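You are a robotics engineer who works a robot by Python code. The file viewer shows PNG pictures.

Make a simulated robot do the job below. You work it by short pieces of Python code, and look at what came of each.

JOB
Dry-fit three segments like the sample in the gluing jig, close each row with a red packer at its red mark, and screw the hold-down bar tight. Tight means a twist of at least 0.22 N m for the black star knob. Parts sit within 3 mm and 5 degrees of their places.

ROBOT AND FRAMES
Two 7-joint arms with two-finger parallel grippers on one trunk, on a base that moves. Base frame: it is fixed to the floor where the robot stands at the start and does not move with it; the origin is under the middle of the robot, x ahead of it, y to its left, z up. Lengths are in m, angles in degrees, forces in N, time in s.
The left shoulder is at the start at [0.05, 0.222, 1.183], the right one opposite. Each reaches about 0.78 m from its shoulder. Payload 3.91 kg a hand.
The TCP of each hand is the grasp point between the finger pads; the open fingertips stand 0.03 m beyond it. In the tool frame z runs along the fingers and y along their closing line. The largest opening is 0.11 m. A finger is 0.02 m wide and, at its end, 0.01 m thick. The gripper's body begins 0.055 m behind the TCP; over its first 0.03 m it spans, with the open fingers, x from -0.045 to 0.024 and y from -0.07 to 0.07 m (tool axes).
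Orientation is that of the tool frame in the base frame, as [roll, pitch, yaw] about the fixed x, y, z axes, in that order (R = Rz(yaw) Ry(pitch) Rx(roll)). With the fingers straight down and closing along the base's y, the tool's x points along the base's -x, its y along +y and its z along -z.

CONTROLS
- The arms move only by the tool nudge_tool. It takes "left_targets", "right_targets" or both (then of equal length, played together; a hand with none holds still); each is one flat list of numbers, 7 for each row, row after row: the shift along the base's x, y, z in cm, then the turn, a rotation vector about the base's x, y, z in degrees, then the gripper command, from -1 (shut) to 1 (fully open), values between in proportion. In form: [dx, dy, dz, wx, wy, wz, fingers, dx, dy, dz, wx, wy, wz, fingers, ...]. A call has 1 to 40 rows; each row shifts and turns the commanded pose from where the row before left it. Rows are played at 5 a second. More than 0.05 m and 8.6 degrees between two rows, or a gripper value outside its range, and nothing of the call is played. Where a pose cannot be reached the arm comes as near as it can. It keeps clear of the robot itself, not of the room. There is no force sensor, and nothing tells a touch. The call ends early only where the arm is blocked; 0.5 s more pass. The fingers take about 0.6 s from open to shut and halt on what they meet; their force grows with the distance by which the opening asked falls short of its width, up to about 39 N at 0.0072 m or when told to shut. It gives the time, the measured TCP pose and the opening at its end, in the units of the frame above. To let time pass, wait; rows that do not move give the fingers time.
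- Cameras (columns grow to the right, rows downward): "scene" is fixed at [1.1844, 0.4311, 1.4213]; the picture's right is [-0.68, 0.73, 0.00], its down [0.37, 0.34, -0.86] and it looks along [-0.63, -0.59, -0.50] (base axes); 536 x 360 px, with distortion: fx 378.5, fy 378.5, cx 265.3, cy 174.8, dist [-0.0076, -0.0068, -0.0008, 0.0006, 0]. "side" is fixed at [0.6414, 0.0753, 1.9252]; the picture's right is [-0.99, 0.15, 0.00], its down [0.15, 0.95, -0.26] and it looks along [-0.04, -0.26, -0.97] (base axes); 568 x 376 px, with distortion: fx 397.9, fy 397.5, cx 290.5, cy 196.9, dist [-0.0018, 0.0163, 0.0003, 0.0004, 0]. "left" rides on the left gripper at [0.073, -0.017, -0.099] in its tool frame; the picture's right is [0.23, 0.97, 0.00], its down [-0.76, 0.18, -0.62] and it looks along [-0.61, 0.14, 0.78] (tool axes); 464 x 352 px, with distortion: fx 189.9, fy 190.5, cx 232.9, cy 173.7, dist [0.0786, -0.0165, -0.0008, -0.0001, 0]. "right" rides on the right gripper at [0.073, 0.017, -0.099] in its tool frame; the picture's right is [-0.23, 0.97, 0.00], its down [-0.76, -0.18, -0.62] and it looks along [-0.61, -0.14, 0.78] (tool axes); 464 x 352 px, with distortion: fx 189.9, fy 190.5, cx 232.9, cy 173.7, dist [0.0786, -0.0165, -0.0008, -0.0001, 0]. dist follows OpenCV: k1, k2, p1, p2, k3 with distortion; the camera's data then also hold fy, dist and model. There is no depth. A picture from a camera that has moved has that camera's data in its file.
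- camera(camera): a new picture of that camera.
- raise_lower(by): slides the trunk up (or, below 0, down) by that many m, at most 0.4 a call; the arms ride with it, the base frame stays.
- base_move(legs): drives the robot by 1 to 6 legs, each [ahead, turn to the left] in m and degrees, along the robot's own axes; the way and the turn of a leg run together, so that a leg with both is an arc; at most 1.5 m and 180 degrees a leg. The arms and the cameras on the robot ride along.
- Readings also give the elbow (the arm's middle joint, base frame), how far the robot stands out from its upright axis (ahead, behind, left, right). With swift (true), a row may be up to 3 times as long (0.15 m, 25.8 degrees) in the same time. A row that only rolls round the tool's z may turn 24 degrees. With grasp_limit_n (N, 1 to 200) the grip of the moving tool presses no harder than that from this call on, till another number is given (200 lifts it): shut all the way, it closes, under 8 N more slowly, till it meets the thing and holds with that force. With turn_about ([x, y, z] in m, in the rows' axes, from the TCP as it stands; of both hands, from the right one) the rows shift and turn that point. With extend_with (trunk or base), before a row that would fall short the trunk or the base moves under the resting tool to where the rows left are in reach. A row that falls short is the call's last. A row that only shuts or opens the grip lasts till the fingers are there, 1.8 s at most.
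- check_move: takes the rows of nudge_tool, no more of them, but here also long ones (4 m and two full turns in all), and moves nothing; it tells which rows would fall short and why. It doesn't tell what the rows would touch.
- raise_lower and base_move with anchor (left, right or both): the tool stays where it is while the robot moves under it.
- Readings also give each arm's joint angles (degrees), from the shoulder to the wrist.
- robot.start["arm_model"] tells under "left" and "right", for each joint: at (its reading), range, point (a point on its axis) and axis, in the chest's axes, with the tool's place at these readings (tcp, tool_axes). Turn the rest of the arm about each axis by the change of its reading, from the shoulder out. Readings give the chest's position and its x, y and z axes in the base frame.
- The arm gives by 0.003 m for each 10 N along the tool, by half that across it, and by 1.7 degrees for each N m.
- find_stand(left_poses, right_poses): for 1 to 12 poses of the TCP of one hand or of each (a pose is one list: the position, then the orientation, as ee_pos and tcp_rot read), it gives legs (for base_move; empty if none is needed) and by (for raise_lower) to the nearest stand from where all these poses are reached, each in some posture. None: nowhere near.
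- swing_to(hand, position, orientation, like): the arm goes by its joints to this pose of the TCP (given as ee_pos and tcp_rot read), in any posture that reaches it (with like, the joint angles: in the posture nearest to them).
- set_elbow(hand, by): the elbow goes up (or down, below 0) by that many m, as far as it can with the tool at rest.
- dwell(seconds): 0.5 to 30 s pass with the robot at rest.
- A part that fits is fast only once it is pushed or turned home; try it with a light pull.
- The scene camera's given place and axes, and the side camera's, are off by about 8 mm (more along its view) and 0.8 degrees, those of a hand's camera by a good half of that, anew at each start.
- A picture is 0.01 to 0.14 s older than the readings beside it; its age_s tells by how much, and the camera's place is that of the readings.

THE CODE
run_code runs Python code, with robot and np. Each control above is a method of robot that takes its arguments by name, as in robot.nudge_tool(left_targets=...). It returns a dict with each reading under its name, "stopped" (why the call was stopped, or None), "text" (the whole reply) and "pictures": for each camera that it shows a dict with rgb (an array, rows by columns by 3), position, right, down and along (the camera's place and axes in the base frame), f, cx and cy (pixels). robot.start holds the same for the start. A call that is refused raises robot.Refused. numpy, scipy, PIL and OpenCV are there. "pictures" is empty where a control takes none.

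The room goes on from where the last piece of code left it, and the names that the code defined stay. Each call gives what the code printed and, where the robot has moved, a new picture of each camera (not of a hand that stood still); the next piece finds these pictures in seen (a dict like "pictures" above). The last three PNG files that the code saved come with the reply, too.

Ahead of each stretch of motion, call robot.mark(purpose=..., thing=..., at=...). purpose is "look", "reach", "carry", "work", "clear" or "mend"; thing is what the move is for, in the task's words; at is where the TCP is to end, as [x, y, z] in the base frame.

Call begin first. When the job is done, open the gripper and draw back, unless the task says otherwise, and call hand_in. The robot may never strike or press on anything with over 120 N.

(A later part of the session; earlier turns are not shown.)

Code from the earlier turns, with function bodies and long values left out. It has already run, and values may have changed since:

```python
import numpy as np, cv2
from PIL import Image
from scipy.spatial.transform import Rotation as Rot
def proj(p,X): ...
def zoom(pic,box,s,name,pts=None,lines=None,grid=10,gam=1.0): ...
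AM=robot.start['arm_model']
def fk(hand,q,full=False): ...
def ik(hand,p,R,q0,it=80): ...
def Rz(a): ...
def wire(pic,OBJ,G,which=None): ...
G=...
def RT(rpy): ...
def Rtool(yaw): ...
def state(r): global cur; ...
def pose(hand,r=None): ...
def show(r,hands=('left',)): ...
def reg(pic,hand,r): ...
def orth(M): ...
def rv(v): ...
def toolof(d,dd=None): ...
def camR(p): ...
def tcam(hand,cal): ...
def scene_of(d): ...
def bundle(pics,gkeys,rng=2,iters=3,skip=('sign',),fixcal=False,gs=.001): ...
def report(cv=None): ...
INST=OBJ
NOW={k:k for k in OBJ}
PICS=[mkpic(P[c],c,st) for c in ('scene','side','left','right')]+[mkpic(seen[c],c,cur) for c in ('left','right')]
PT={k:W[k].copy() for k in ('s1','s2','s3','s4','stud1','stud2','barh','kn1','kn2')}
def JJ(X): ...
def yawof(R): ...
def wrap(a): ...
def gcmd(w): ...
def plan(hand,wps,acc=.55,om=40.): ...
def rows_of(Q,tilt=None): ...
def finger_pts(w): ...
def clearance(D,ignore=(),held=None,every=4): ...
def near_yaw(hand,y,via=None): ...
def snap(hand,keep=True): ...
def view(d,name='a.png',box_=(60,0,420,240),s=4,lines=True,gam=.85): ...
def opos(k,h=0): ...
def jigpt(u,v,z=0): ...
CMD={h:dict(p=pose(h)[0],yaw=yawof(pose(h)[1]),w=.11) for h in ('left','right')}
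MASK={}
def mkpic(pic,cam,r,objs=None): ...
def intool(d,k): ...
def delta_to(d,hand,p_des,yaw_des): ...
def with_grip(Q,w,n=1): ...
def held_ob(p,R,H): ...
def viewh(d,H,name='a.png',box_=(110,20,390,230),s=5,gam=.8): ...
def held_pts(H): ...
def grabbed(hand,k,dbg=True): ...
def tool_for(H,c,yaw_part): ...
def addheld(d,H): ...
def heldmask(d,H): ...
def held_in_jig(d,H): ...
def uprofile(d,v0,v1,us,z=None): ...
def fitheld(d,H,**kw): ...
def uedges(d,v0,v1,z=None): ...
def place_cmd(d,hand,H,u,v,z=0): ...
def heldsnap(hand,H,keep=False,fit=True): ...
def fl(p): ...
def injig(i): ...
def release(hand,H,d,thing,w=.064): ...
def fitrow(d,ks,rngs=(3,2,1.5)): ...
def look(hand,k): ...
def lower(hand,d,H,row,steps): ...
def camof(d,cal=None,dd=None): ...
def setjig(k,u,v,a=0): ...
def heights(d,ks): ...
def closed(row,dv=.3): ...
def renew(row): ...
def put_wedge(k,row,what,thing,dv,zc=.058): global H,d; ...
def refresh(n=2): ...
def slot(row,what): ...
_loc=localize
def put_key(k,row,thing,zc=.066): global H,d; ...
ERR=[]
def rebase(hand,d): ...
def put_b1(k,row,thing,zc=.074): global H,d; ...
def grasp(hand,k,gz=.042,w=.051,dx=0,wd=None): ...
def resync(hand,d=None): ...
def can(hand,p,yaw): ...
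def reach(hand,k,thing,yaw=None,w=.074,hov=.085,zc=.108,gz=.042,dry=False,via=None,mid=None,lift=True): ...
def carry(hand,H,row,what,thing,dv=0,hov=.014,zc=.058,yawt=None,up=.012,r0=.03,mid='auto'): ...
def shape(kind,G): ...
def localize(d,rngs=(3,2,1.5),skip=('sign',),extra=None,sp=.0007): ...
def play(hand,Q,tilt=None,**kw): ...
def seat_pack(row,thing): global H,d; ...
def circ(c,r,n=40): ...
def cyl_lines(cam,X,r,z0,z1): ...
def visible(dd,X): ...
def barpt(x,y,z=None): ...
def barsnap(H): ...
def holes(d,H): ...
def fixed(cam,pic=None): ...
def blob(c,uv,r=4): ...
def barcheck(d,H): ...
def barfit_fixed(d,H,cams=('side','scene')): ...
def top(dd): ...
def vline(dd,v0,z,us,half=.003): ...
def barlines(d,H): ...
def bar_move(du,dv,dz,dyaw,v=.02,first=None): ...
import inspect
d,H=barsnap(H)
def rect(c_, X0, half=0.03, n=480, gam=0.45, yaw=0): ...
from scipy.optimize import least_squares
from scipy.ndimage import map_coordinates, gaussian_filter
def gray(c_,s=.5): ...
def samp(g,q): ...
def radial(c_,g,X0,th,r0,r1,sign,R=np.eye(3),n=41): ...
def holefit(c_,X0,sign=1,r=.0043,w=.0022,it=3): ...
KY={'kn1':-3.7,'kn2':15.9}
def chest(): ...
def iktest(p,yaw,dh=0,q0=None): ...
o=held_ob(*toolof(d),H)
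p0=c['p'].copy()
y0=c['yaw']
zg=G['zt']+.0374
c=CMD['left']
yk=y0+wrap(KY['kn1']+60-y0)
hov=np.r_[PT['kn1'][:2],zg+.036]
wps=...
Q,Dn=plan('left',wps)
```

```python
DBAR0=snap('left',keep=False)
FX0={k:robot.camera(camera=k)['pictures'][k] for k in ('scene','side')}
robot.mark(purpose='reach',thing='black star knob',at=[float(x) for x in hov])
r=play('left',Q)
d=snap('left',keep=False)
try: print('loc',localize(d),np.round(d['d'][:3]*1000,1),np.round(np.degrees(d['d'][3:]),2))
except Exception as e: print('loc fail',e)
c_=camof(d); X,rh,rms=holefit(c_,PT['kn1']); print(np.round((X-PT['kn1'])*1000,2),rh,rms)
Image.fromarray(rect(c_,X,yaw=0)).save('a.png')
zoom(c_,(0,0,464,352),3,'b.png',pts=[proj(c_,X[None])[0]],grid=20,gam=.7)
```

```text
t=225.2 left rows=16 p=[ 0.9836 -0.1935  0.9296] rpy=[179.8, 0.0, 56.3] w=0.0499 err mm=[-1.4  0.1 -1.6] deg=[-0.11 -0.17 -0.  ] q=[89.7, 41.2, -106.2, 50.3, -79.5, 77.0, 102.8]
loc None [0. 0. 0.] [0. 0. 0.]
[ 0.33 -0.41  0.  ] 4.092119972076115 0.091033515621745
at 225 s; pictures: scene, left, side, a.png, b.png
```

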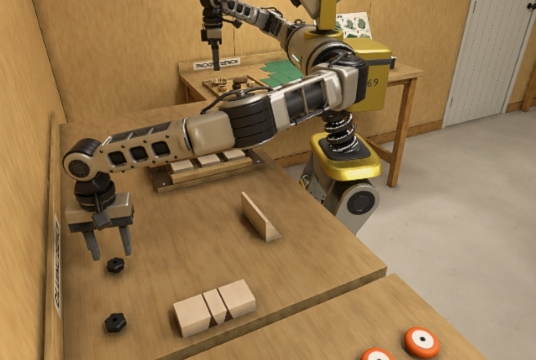

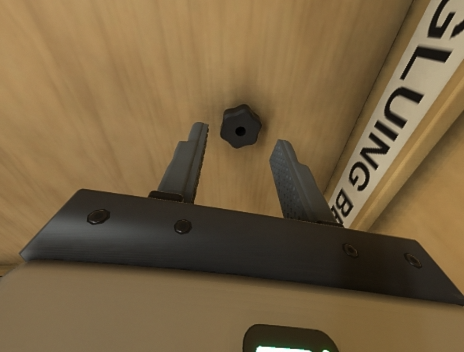

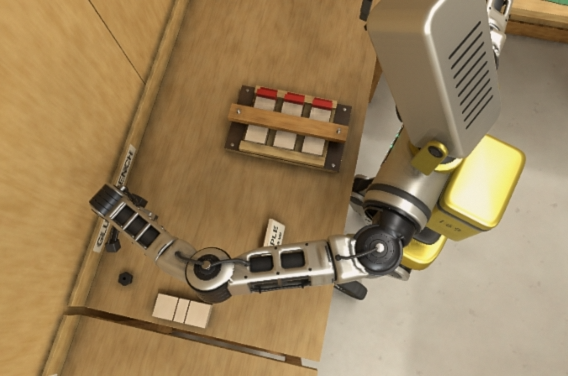

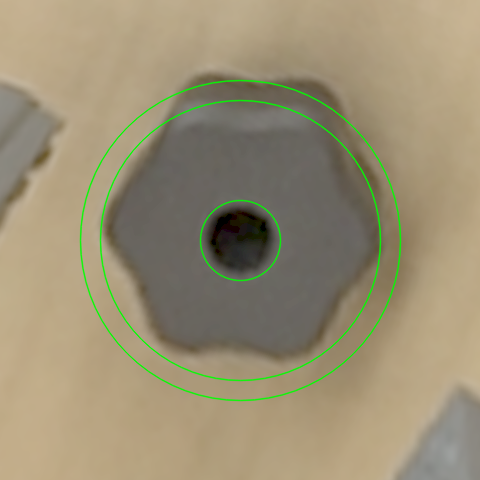

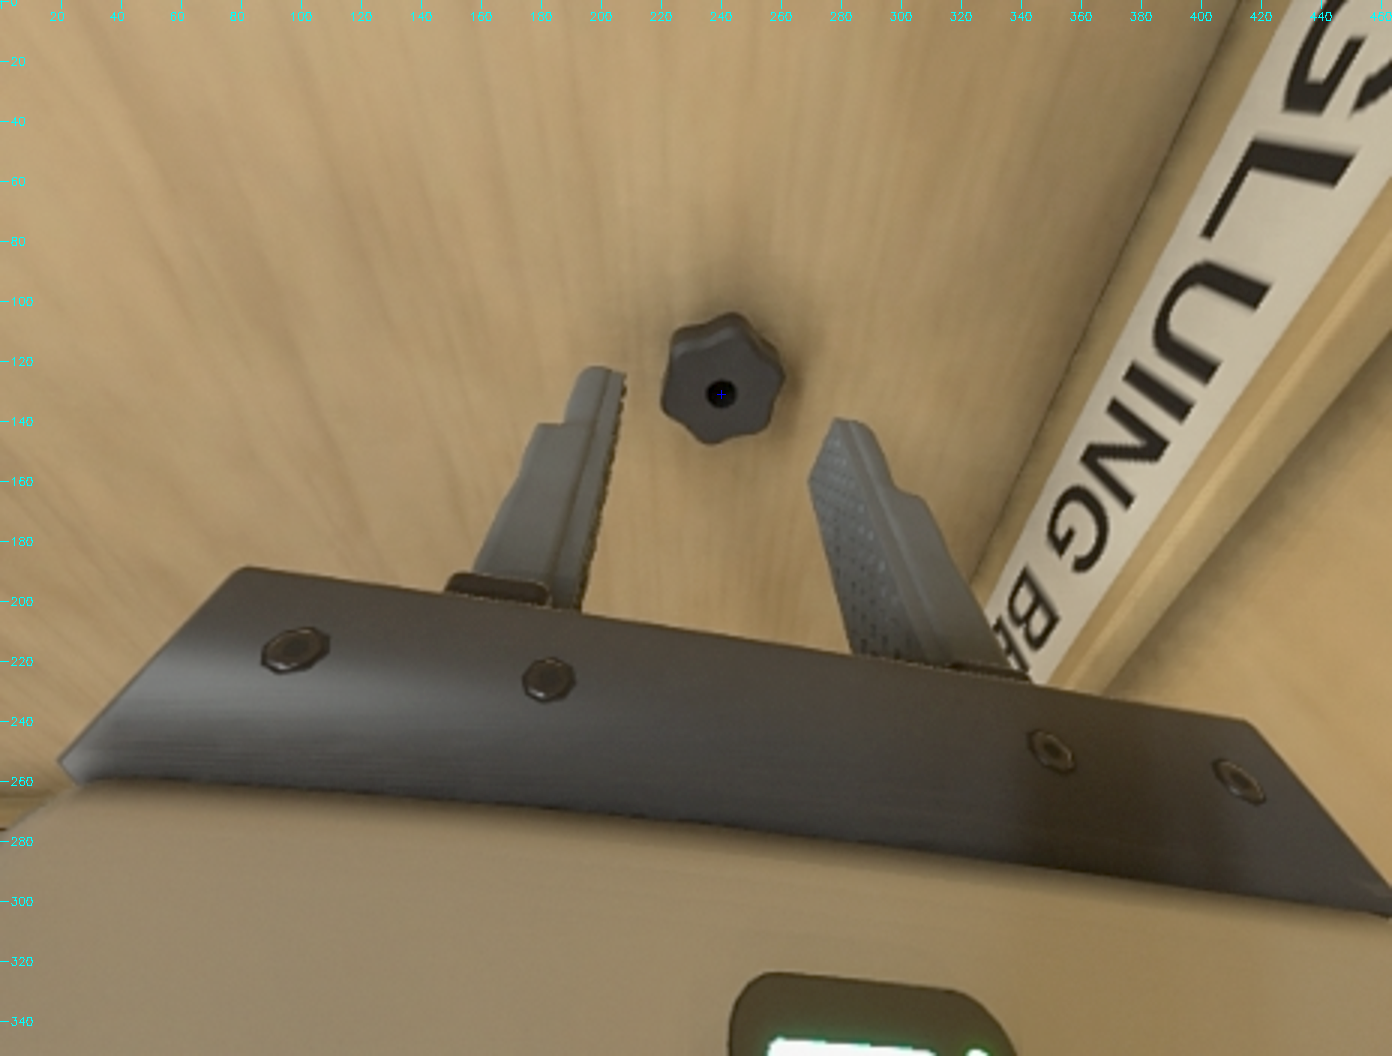

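```python
def lobes(c_,X,y0,R=np.eye(3),far=0.1):
    th=np.radians(np.arange(0,360,3.)); rr,s=radial(c_,gray(c_),X,th,.0125,.019,1,n=61)
    v=X-c_['position']; az=np.arctan2(v[1],v[0]); ok=(np.cos(th-az)>far)&(s>.03)
    f=lambda p:p[0]+1.05*np.cos(6*(th[ok]-np.radians(p[1])))-rr[ok]*1000
    o=least_squares(f,[15.3,y0],loss='soft_l1',f_scale=.2); return o.x,ok.sum(),np.sqrt(np.mean(o.fun**2))
print(lobes(c_,X,-3.7))
DH1=d; XK=X.copy()
tgt=np.array([X[0]+.001,X[1]-.0003,zg+.0006])
robot.mark(purpose='reach',thing='black star knob',at=[float(x) for x in tgt])
Q,Dn=plan('left',[dict(p=tgt,yaw=CMD['left']['yaw'],w=.044,v=.07)])
print(clearance(Dn,ignore=('kn1',)))
r=play('left',Q)
d=snap('left',keep=False); c_=camof(d); p,R=toolof(d)
X,rh,rms=holefit(c_,XK); print('hole shift',np.round((X-XK)*1000,2),rh,rms,'in tool',np.round(R.T@(X-p)*1000,2),'tool h',(p[2]-G['zt'])*1000)
print(lobes(c_,X,-3.7))
Image.fromarray(rect(c_,X,yaw=yawof(R))).save('a.png')
```

```text
(array([15.4428, -3.6803]), np.int64(56), np.float64(0.39405102943676346))
{'table': 8.0, 'kn2': 71.1, 'samp': 127.6, 'jig': 199.0}
t=226.3 left rows=4 p=[ 0.9853 -0.1934  0.8963] rpy=[179.8, 0.0, 56.3] w=0.0441 err mm=[-1.   0.9  0.5] deg=[-0.11 -0.17 -0.  ] q=[85.5, 39.4, -106.0, 47.0, -79.4, 73.7, 101.3]
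hole shift [0.48 0.84 0.  ] 4.208614828272642 0.08130591315902964 in tool [ 0.11 -0.33 16.56] tool h 38.03224162600605
(array([15.1368, -4.2644]), np.int64(56), np.float64(0.5174726109245584))
at 226 s; pictures: scene, left, side, a.png
```

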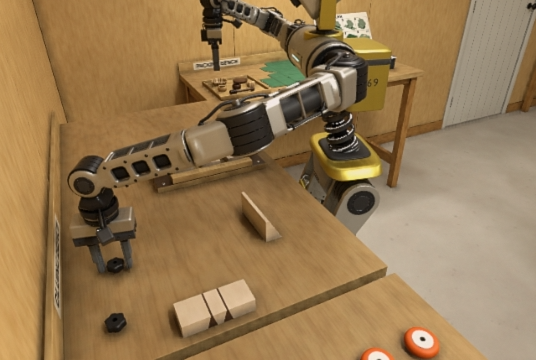

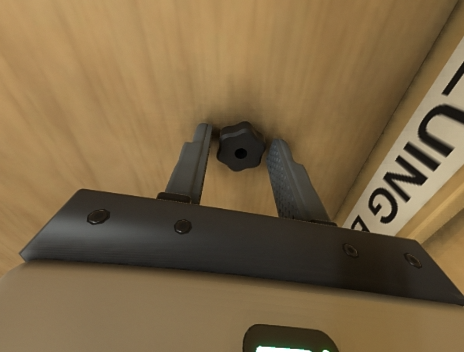

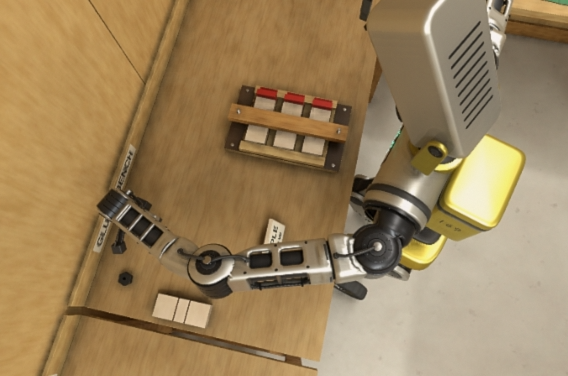

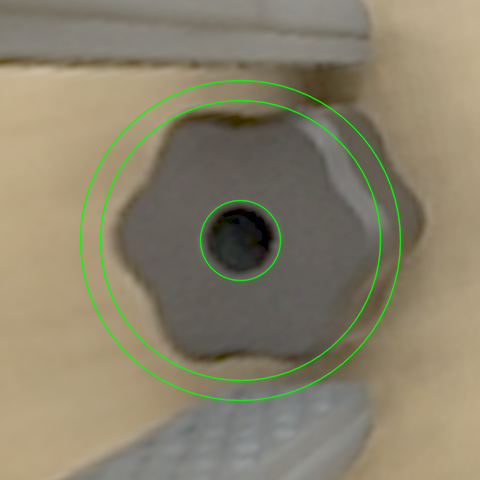

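```python
DG1=d
TH=np.radians(np.arange(0,360,1.5))
def knob_slices(K,X,yaw,R=np.eye(3)):
    r=K['r0']+K['a']*np.cos(6*TH)+K['a2']*np.cos(12*TH); out=[]
    for dr,dz in ((-K['c'],0),(0,-K['c']),(0,-K['h']/3),(0,-2*K['h']/3),(0,-K['h'])):
        t=TH+np.radians(yaw); out.append(np.c_[(r+dr)*np.cos(t),(r+dr)*np.sin(t),dz+0*t]/1000@R.T+X)
    return out
PH=np.radians(np.arange(0,360,4.))
def sil_r(c_,K,X,yaw,q0,R=np.eye(3)):
    best=np.zeros(len(PH))
    for S in knob_slices(K,X,yaw,R):
        q=proj(c_,S)-q0; a=np.arctan2(q[:,1],q[:,0]); best=np.maximum(best,np.interp(PH,a,np.hypot(*q.T),period=2*np.pi))
    return best
def sil_obs(c_,K,X,yaw,rng=2.5,R=np.eye(3),thr=.035):
    q0=proj(c_,(X-R[:,2]*.005)[None])[0]; rm=sil_r(c_,K,X,yaw,q0,R); g=gaussian_filter(c_['rgb'][...,:2].astype(float).mean(2)/255,.4)
    n=31; rr=rm[:,None]+np.linspace(-rng,rng,n); q=q0+rr[...,None]*np.stack([np.cos(PH),np.sin(PH)],-1)[:,None]
    v=samp(g,q); st=2*rng/(n-1); dv=np.gradient(v,axis=1)/st; k=dv.argmax(1); ok=(k>0)&(k<n-1); k=np.clip(k,1,n-2); i=np.arange(len(PH))
    a,b,c=dv[i,k-1],dv[i,k],dv[i,k+1]; ro=rr[i,k]+np.clip(.5*(a-c)/np.minimum(a-2*b+c,-1e-9),-1,1)*st
    ok&=(b>thr)&(q[:,-1,1]>2)&(q[:,-1,0]>2)
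    return q0,ro,ok,b
KN=dict(r0=15.7,a=1.1,a2=0.,c=1.2,h=12.,b=0.)
VW=[(camof(PICS[i]),k) for i,k in ((42,'kn1'),(45,'kn1'),(42,'kn2'),(48,'kn2'))]+[(camof(DH1),'kn1'),(camof(DG1),'kn1')]
HO=[holefit(c_,PT[k])[0] for c_,k in VW]
def along(c_,Xh,dz):
    v=Xh-c_['position']; return Xh+v/v[2]*dz
x=np.r_[[KN[k] for k in KN],KY['kn1'],KY['kn2'],np.zeros(len(VW))]; keys=list(KN)
for it in range(3):
    K=dict(zip(keys,x)); OB=[sil_obs(c_,K,along(c_,HO[j],x[8+j]/1000),x[6+(k=='kn2')],rng=3 if it==0 else 2) for j,(c_,k) in enumerate(VW)]
    def f(x):
        K=dict(zip(keys,x)); out=[]
        for j,(c_,k) in enumerate(VW):
            q0,ro,ok,b=OB[j]; out.append((sil_r(c_,K,along(c_,HO[j],x[8+j]/1000),x[6+(k=='kn2')],q0)+K['b']-ro)[ok]/.25)
        out.append(x[8:]/np.array([.3,.3,.3,.3,.8,.8])); out.append([(K['c']-1.2)/.3,K['b']/.2])
        return np.concatenate(out)
    o=least_squares(f,x,loss='soft_l1',f_scale=1.); x=o.x
print(dict(zip(keys,np.round(x,2))),np.round(x[6:],2),np.sqrt(np.mean(o.fun**2))*.25)
print('sd',np.round(np.sqrt(np.diag(np.linalg.inv(o.jac.T@o.jac))),2))
K=dict(zip(keys,x)); ims=[]
for j,(c_,k) in enumerate(VW):
    Xj=along(c_,HO[j],x[8+j]/1000); q0,ro,ok,b=OB[j]; rm=sil_r(c_,K,Xj,x[6+(k=='kn2')],q0); U=np.stack([np.cos(PH),np.sin(PH)],-1)
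    q=np.round(q0).astype(int); ims.append(zoom(c_,(q[0]-36,q[1]-36,q[0]+36,q[1]+36),6,None,pts=(q0+U*ro[:,None])[ok][::2],lines=[q0+U*rm[:,None]],grid=0,gam=.5))
Image.fromarray(np.vstack([np.hstack(ims[:3]),np.hstack(ims[3:])])).save('a.png')
p,R=toolof(DG1); print('in tool',np.round(R.T@(along(VW[5][0],HO[5],x[13]/1000)-p)*1000,2))
```

```text
{'r0': np.float64(16.6), 'a': np.float64(1.19), 'a2': np.float64(0.01), 'c': np.float64(2.06), 'h': np.float64(13.24), 'b': np.float64(-0.02)} [-3.72 16.63  0.38 -0.17  0.19 -0.21 -0.31 -0.27] 0.26548074722121695
sd [0.07 0.02 0.02 0.06 0.09 0.08 0.14 0.28 0.34 0.27 0.32 0.28 0.3  0.23]
in tool [-0.06 -0.28 16.83]
at 226 s; pictures: a.png
```

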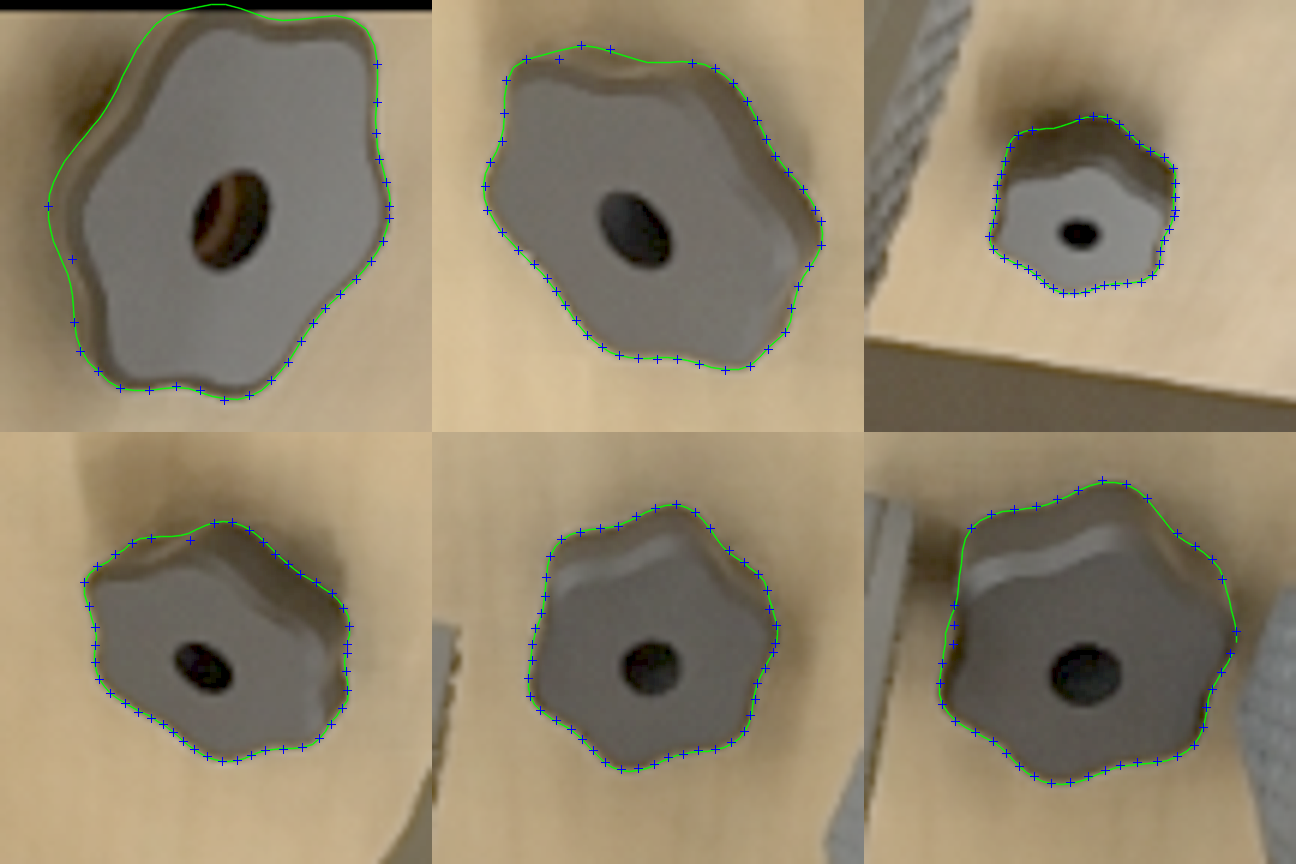

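```python
KN=dict(K); KY['kn2']=16.3
c=CMD['left']; p0=c['p'].copy(); y0=c['yaw']
robot.mark(purpose='reach',thing='black star knob',at=[float(v) for v in p0])
r=play('left',np.array([np.r_[p0,y0,c['w']],np.r_[p0,y0,0.]]),grasp_limit_n=14)
def knob_in_tool(d,z=.01683):
    c_=camof(d); p,R=toolof(d); X0=p+R@[0,0,z]
    X,rh,rms=holefit(c_,X0); return R.T@(X-p),rh,rms
d=snap('left',keep=False); print(knob_in_tool(d))
hov=np.r_[PT['stud1'][:2],PT['stud1'][2]+.0382+.045]
wps=[dict(p=p0+[0,0,.05],yaw=y0,w=0,v=.15,r=.04),dict(p=hov+[.02,.02,.012],yaw=y0-4,w=0,v=.28,r=.03),dict(p=hov,yaw=y0-4,w=0,v=.1)]
Q,Dn=plan('left',wps); Dn2=Dn.copy(); Dn2[:,4]=.033
print(len(Q),clearance(Dn2,ignore=('kn1',)))
print(robot.check_move(left_targets=fl(rows_of(Q).ravel()))['text'])
```

```text
t=227.6 left rows=1 p=[ 0.9853 -0.1936  0.8964] rpy=[179.9, 0.0, 56.3] w=0.0354 err mm=[-1.   0.7  0.6] deg=[-0.06 -0.08 -0.  ] q=[85.5, 39.4, -106.0, 47.0, -79.4, 73.7, 101.3]
(array([0.0003, 0.0003, 0.0168]), np.float64(4.233694709020228), np.float64(0.08740959407003909))
14 {'table': 8.0, 'stud1': 51.6, 'bar': 63.2, 'kn2': 71.1}
every row is in reach
at 228 s; pictures: scene, left, side
```

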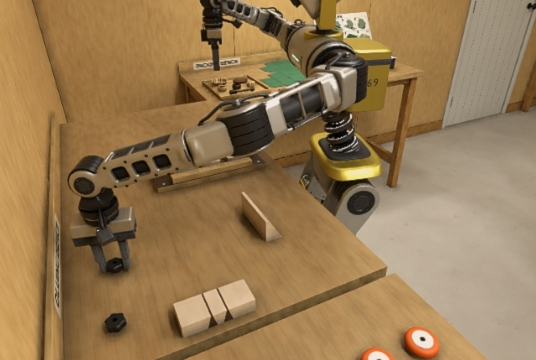

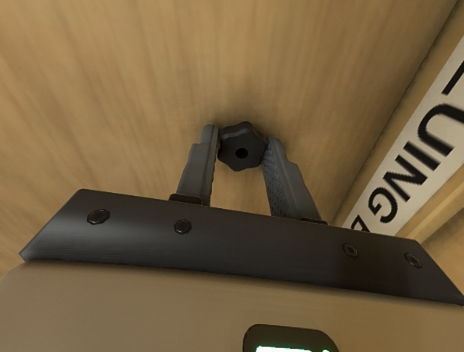

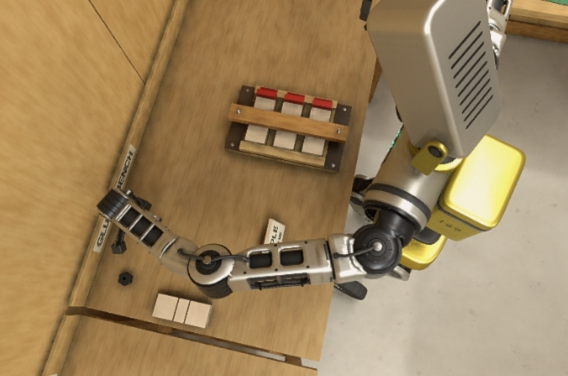

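```python
r_=robot.camera(camera='left'); print(r_['text'][:600])
d=snap('left',keep=False); c_=camof(d); p,R=toolof(d); hk,rh,rms=knob_in_tool(d); print(hk*1000)
a=rect(c_,p+R@hk,yaw=yawof(R),n=720)
b=zoom(c_,(200,115,280,195),9,None,gam=.5)
Image.fromarray(np.hstack([a,b])).save('a.png')
```

```text
taken
[ 0.2416  0.2769 16.8306]
at 228 s; pictures: a.png
```

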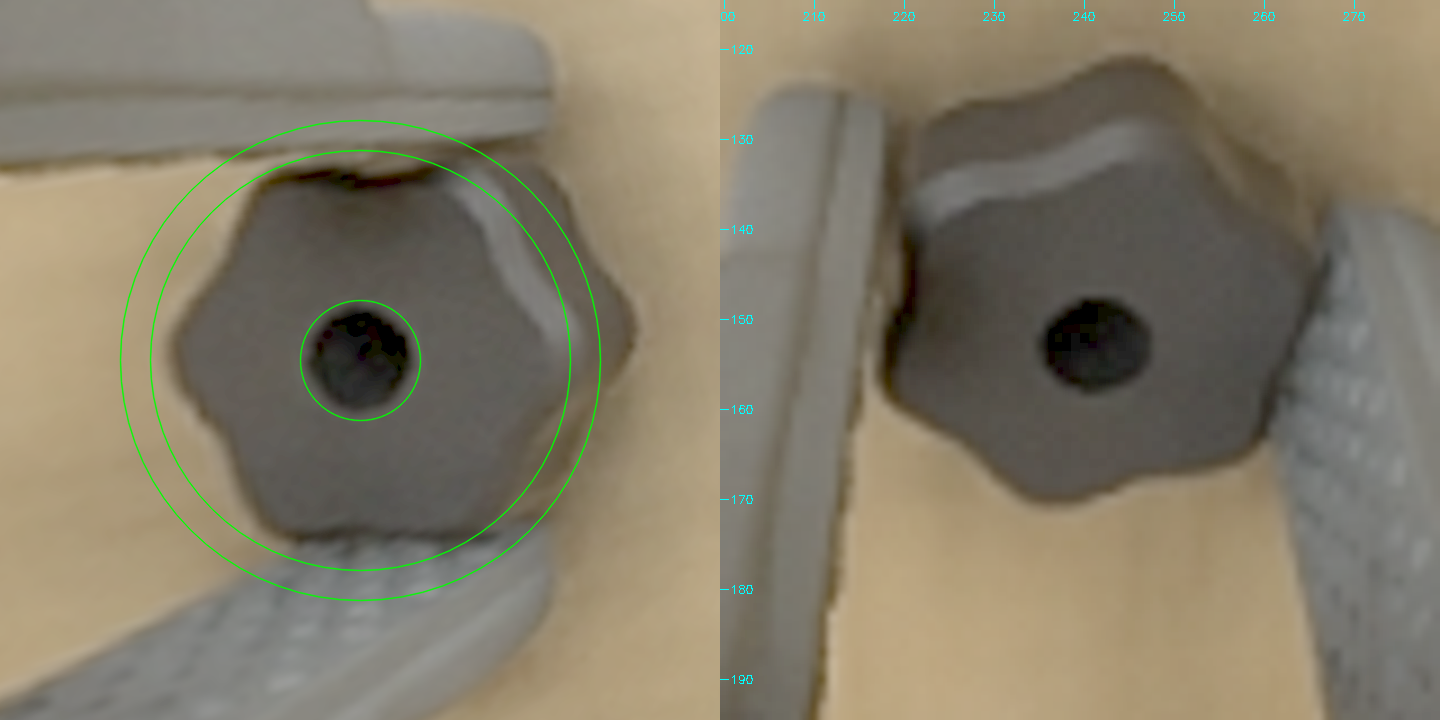

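```python
HK=hk.copy()
robot.mark(purpose='carry',thing='black star knob',at=[float(v) for v in hov-[0,0,.05]])
r=play('left',Q)
def knobmask(d,hk):
    p,R=toolof(d); t=np.linspace(0,2*np.pi,24); X=np.vstack([np.c_[.021*np.cos(t),.021*np.sin(t),z+0*t]+hk for z in (-.001,.015)]+[np.c_[.012*np.cos(t),.012*np.sin(t),.023+0*t]+hk])@R.T+p
    m=np.zeros((352,464),np.uint8); cv2.fillConvexPoly(m,cv2.convexHull(np.round(proj(camof(d),X)).astype(np.int32)),1); return m>0
def ksnap(z=None):
    d=snap('left',keep=False); hk,rh,rms=knob_in_tool(d,HK[2] if z is None else z); m0=d.get('mask'); d['mask']=(MASK['left'] if m0 is None else m0)|knobmask(d,hk)
    l=localize(d); p,R=toolof(d)
    print('loc',l,np.round(d['d'][:3]*1000,1),np.round(np.degrees(d['d'][3:]),2),'hk',np.round(hk*1000,2),round(rh,2),round(rms,2)); return d,hk
d,hk=ksnap()
p,R=toolof(d); print('hub bottom - stud',np.round(JJ(p+R@(hk+[0,0,.0213]))-JJ(PT['stud1']),2))
c_=camof(d)
zoom(c_,(0,0,464,352),3,'b.png',lines=wire(c_,list(scene_of(d).values()),G) if False else None,pts=proj(c_,PT['stud1'][None]),grid=20,gam=.7)
zoom(c_,(205,80,285,180),12,'a.png',lines=[proj(c_,PT['stud1']+np.c_[rr*np.cos(TH),rr*np.sin(TH),z+0*TH]) for rr,z in ((.0032,0),(.004,-.0185))],gam=.6)
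```

```text
t=230.6 left rows=13 p=[ 0.7019 -0.4601  1.0247] rpy=[-179.8, 0.2, 52.5] w=0.0354 err mm=[-2.7 -0.7 -0.6] deg=[-0.04  0.28  0.2 ] q=[100.9, 5.8, -101.8, 65.1, -75.4, 84.9, 148.4]
loc (0.33, 484) [-0.4  0.7 -0.3] [ 0.09 -0.04  0.  ] hk [ 0.21  0.24 16.83] 4.21 0.08
hub bottom - stud [-1.6 -1.  45.2]
at 231 s; pictures: scene, left, side, b.png, a.png
```

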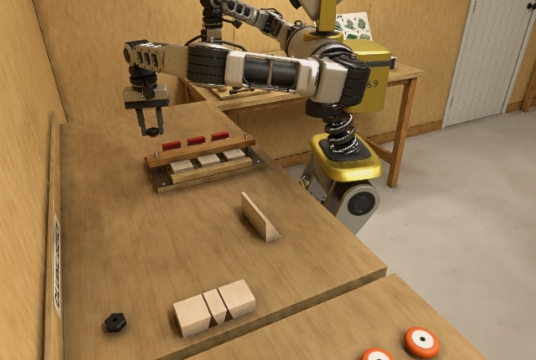

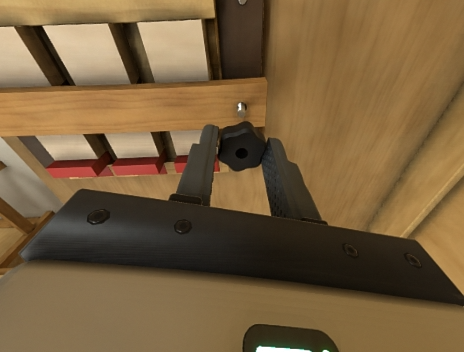

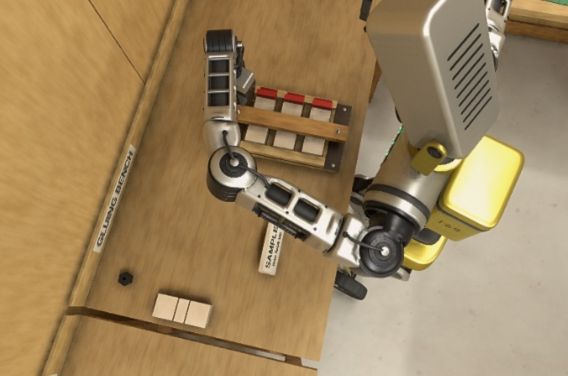

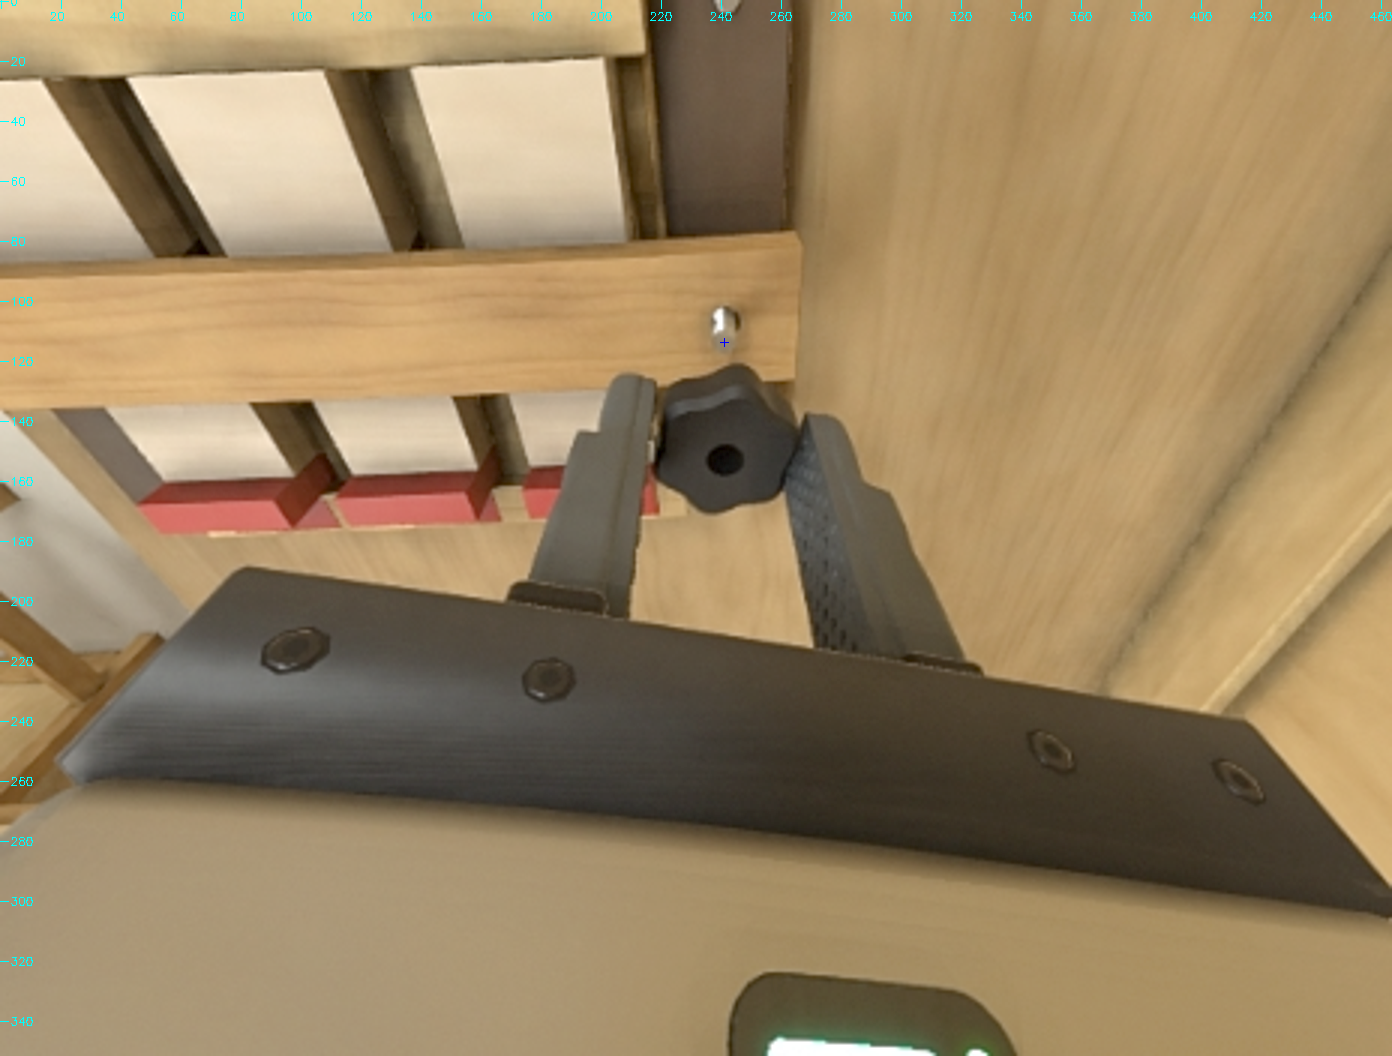

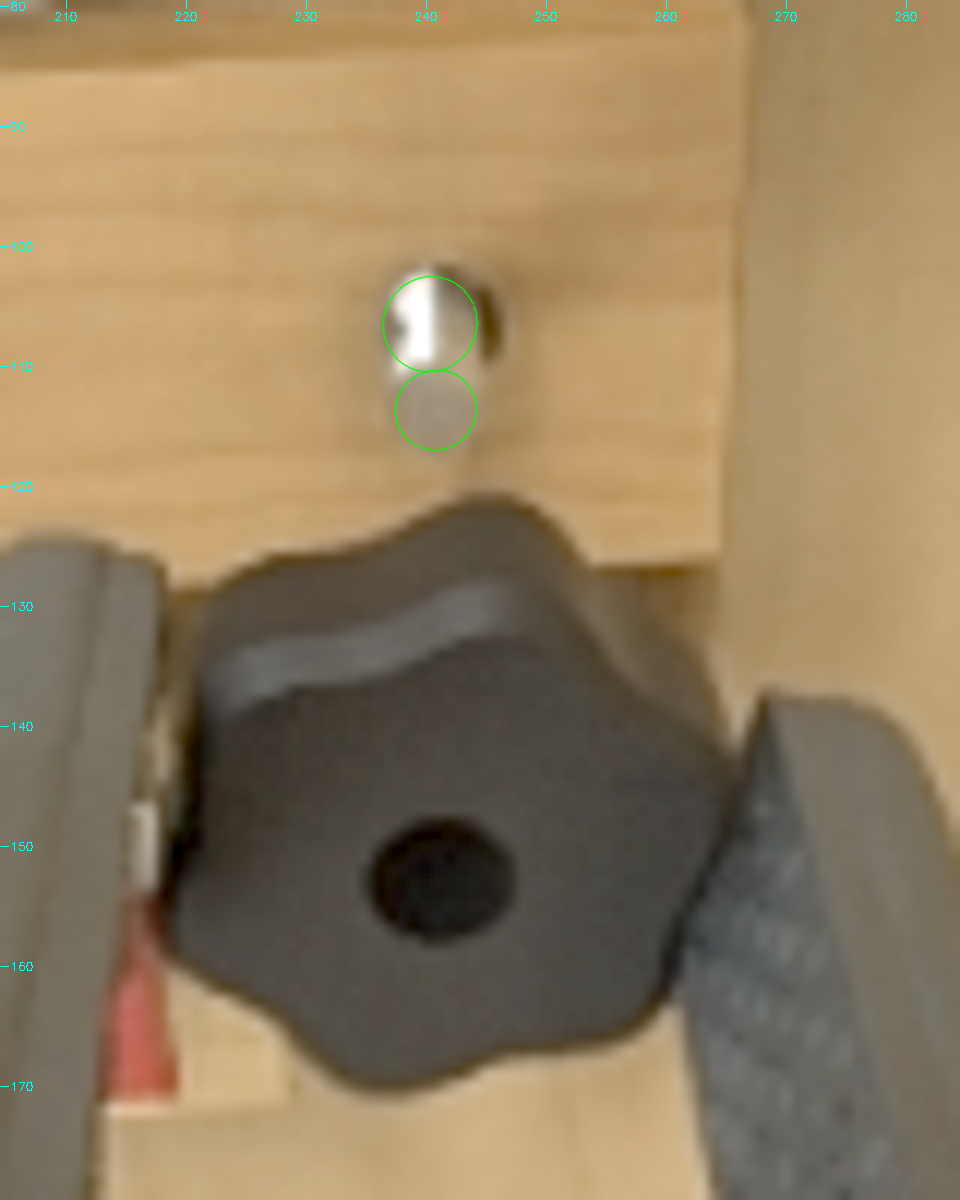

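```python
HK=hk.copy(); DS1=d
rebase('left',d); print(ERR[-1])
def hub_err(d,hk,k):
    p,R=toolof(d); return JJ(p+R@(hk+[0,0,.0213]))-JJ(PT[k])
def jmove(du,dv,dz,dyaw=0,v=.05,first=None,**kw):
    c=CMD['left']; dp=Rz(INST['jig']['yaw'])@[du/1000,dv/1000,dz/1000]; wp=[]
    if first is not None: wp.append(dict(p=c['p']+[dp[0],dp[1],first/1000],yaw=c['yaw'],v=.015,r=.0005))
    Q,Dn=plan('left',wp+[dict(p=c['p']+dp,yaw=c['yaw']+dyaw,v=v)]); return play('left',Q,**kw)
e=hub_err(d,hk,'stud1'); print(e, Rot.from_matrix(toolof(d)[1]@Rtool(yawof(toolof(d)[1])).T).as_rotvec(degrees=True))
r=jmove(-.4*e[0],-.6*e[1],-(e[2]-2.5),v=.07)
d,hk=ksnap(); rebase('left',d); print(ERR[-1]); e=hub_err(d,hk,'stud1'); print('hub-stud',e)
c_=camof(d); viewh_=zoom(c_,(0,0,464,352),3,'b.png',grid=20,gam=.7)
```

```text
('left', 230.6, array([ 0.7026, -0.4597,  1.0254]), array([-1.5573, -0.032 , -0.2873, -0.0126]))
[-1.6 -1.  45.2] [-0.0407  0.2054 -0.0002]
t=231.7 left rows=4 p=[ 0.7048 -0.4585  0.9818] rpy=[-179.7, 0.3, 52.4] w=0.0354 err mm=[ 1.4  0.9 -0.9] deg=[-0.05  0.42 -0.07] q=[96.9, 6.1, -104.0, 65.9, -77.9, 80.7, 148.8]
loc (0.4, 422) [-1.7  0.3 -0.2] [ 0.08 -0.08 -0.  ] hk [ 0.21  0.23 16.83] 4.22 0.09
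('left', 231.7, array([ 0.704 , -0.4578,  0.9818]), array([-0.9604,  1.5346, -1.1826, -0.1078]))
hub-stud [-1.1  1.3  1.6]
at 232 s; pictures: scene, left, side, b.png
```

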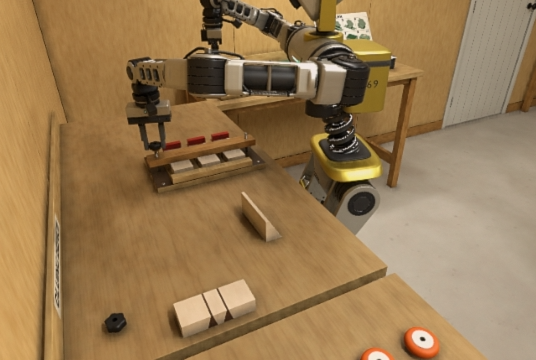

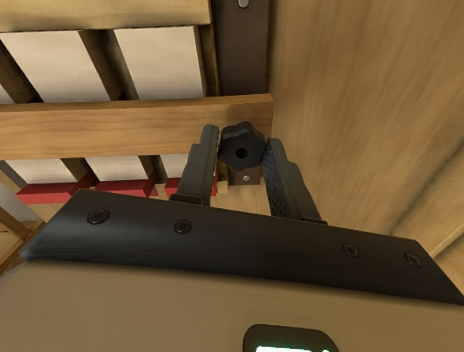

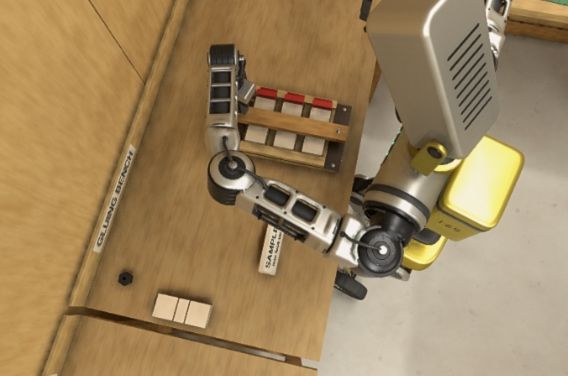

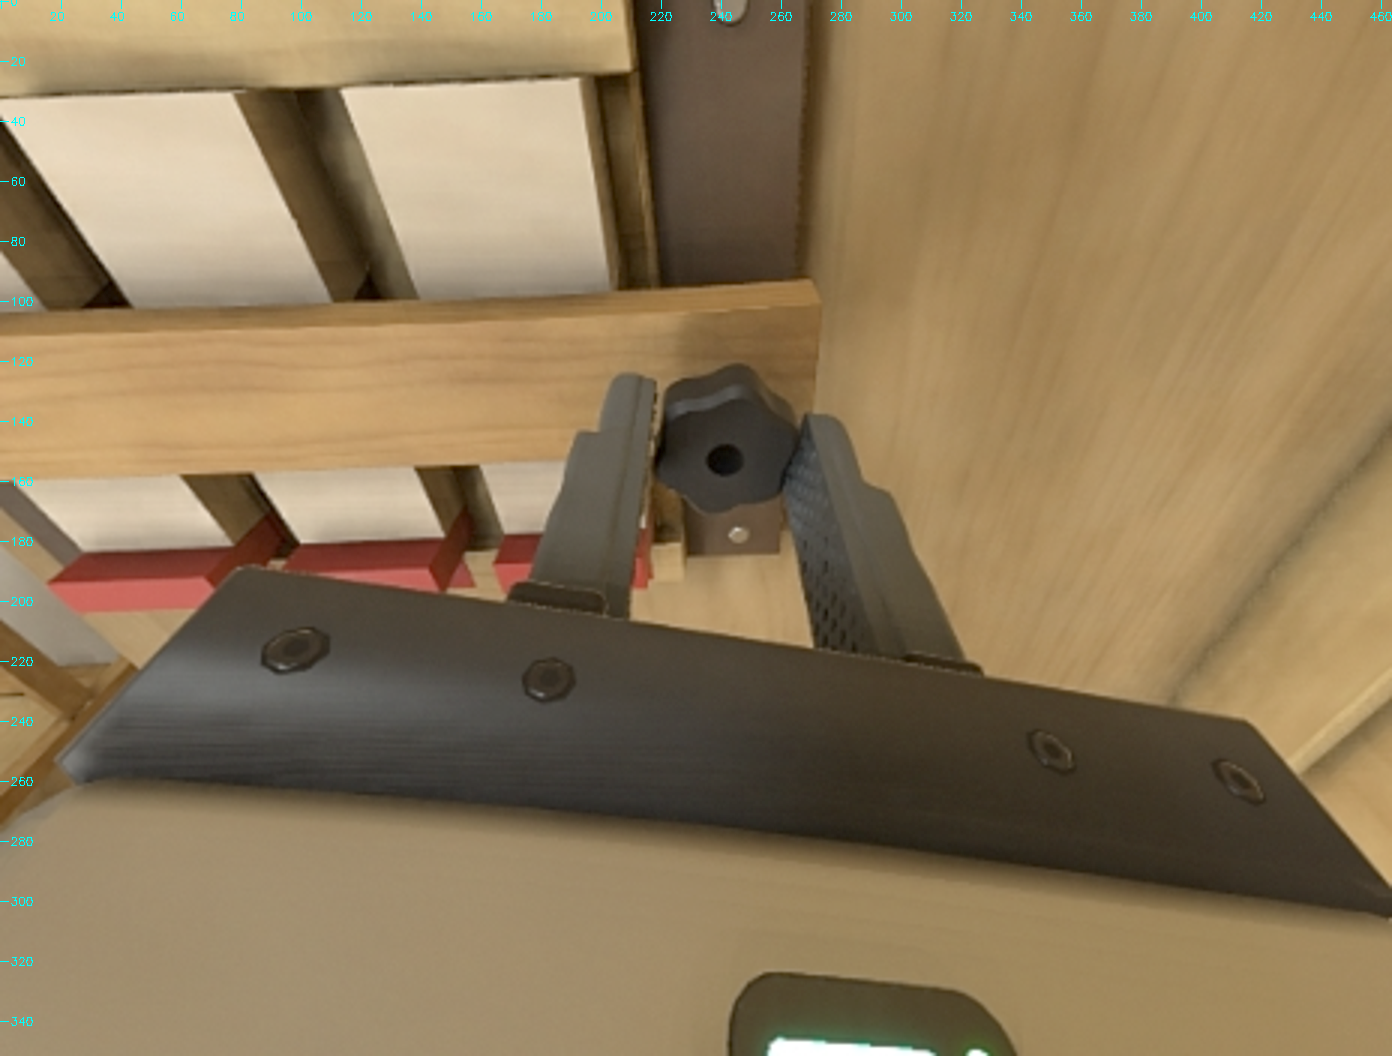

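```python
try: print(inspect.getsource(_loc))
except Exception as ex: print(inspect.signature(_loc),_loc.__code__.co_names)
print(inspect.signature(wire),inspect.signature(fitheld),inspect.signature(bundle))
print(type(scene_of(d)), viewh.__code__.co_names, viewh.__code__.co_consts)
sc=scene_of(d)
def viewd(d,name='a.png',box_=(0,0,464,260),s=3,gam=.8,extra=[]):
    c_=camof(d); sc=scene_of(d)
    return zoom(c_,box_,s,name,lines=list(wire(c_,sc,G))+extra,grid=20,gam=gam)
try:
    viewd(d); viewd(DS1,'b.png')
except Exception as ex: print('ERR',ex)
```

```text
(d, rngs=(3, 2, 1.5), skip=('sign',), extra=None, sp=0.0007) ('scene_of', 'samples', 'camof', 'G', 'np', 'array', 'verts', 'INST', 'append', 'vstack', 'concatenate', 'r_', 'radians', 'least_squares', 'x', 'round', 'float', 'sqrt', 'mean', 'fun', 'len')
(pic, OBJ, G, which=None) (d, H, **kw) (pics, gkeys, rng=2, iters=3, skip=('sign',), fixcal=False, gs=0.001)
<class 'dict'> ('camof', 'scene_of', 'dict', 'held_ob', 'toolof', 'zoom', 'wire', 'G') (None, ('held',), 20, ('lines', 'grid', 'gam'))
at 232 s; pictures: a.png, b.png
```

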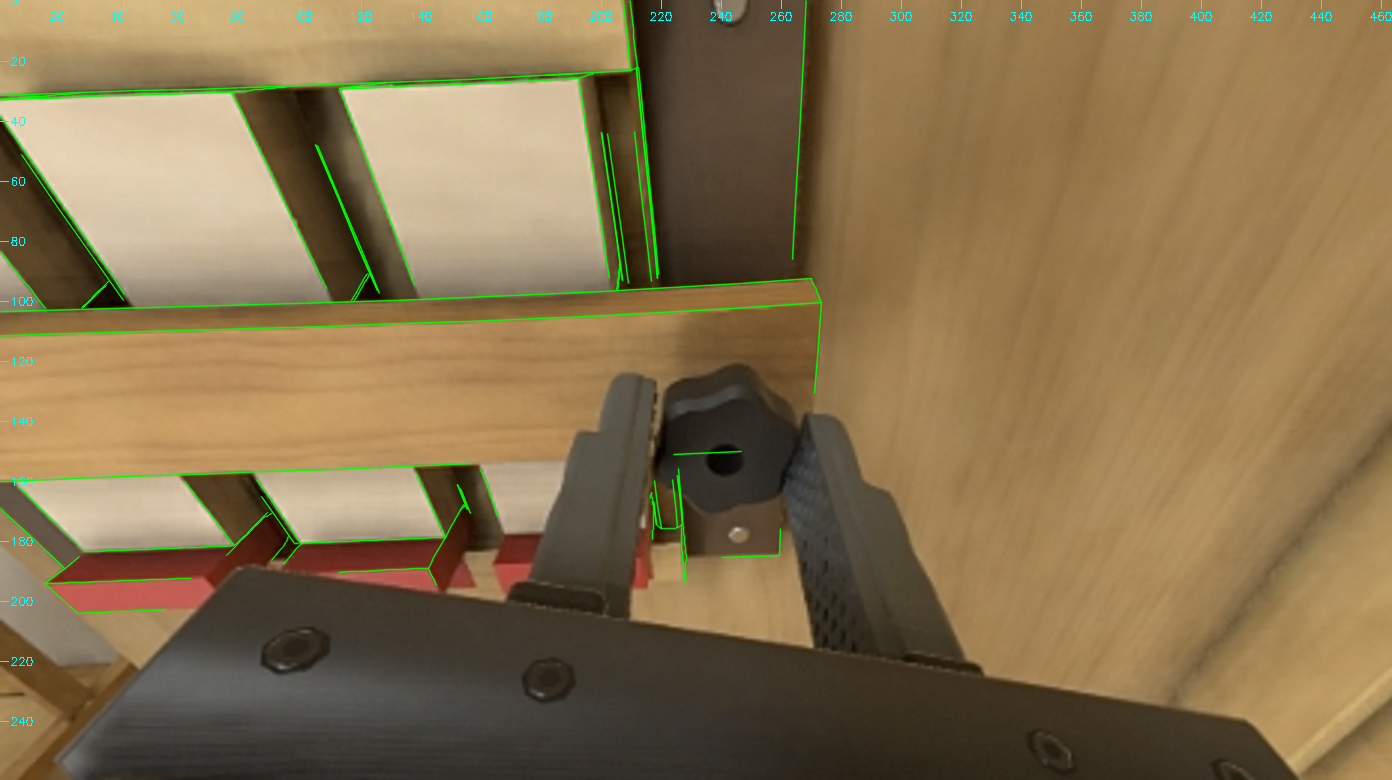

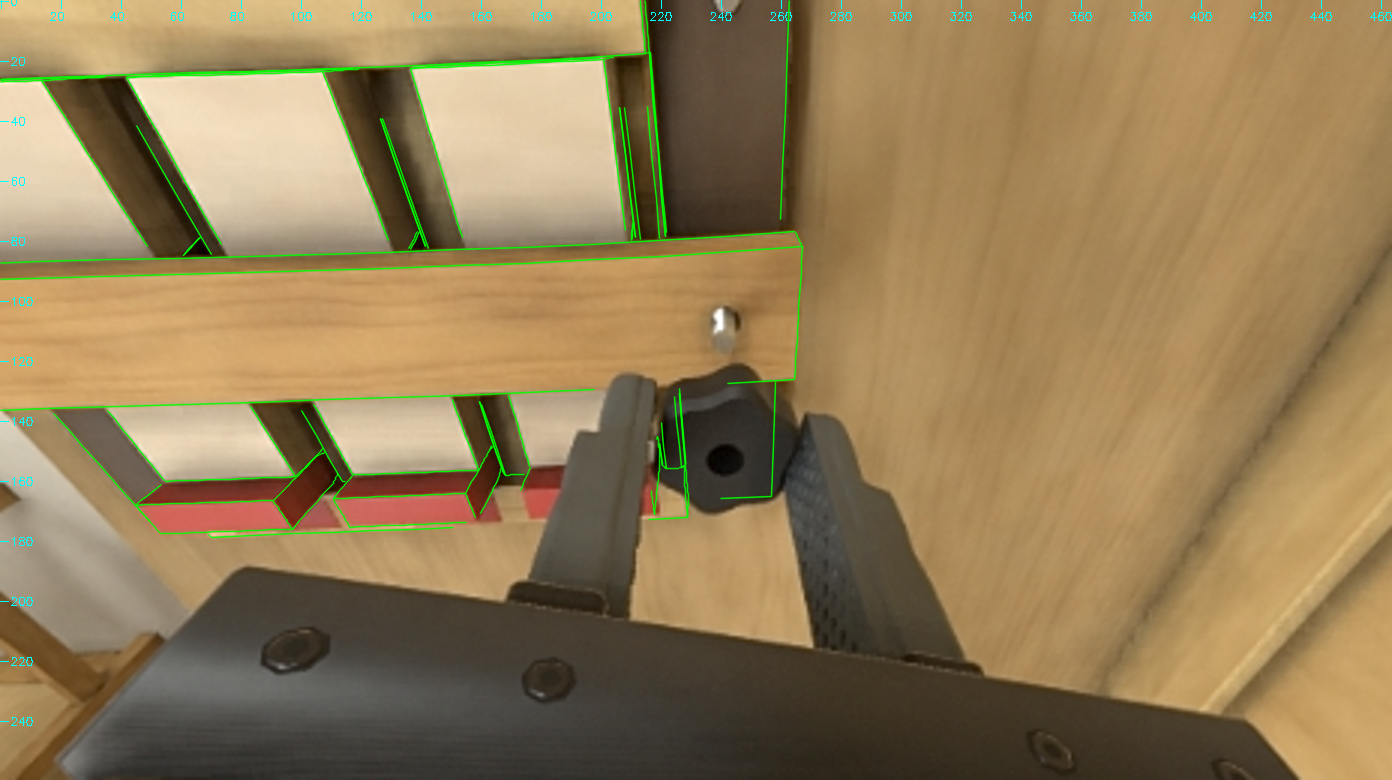

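```python
r=jmove(0.75,-1.0,-4.0,v=.012,first=-0.4)
d,hk=ksnap(); p,R=toolof(d); print('tool-cmd',np.round((p-CMD['left']['p'])*1000,2)); e=hub_err(d,hk,'stud1'); print('hub-stud',e)
c_=camof(d); Image.fromarray(np.hstack([rect(c_,p+R@hk,yaw=yawof(R),n=600),zoom(c_,(200,115,280,190),8,None,gam=.5)])).save('a.png')
```

```text
t=232.6 left rows=3 p=[ 0.7051 -0.4599  0.9784] rpy=[-179.8, 0.3, 52.4] w=0.0354 err mm=[ 0.8 -0.9  0.6] deg=[-0.12  0.34  0.03] q=[96.5, 5.7, -104.1, 65.1, -78.1, 80.5, 148.5]
loc (0.34, 380) [-0.6  0.6  0.5] [-0.08 -0.04  0.1 ] hk [ 0.23  0.24 16.83] 4.21 0.09
tool-cmd [0.82 0.14 0.96]
hub-stud [ 0.5  0.6 -1.5]
at 233 s; pictures: scene, left, side, a.png
```

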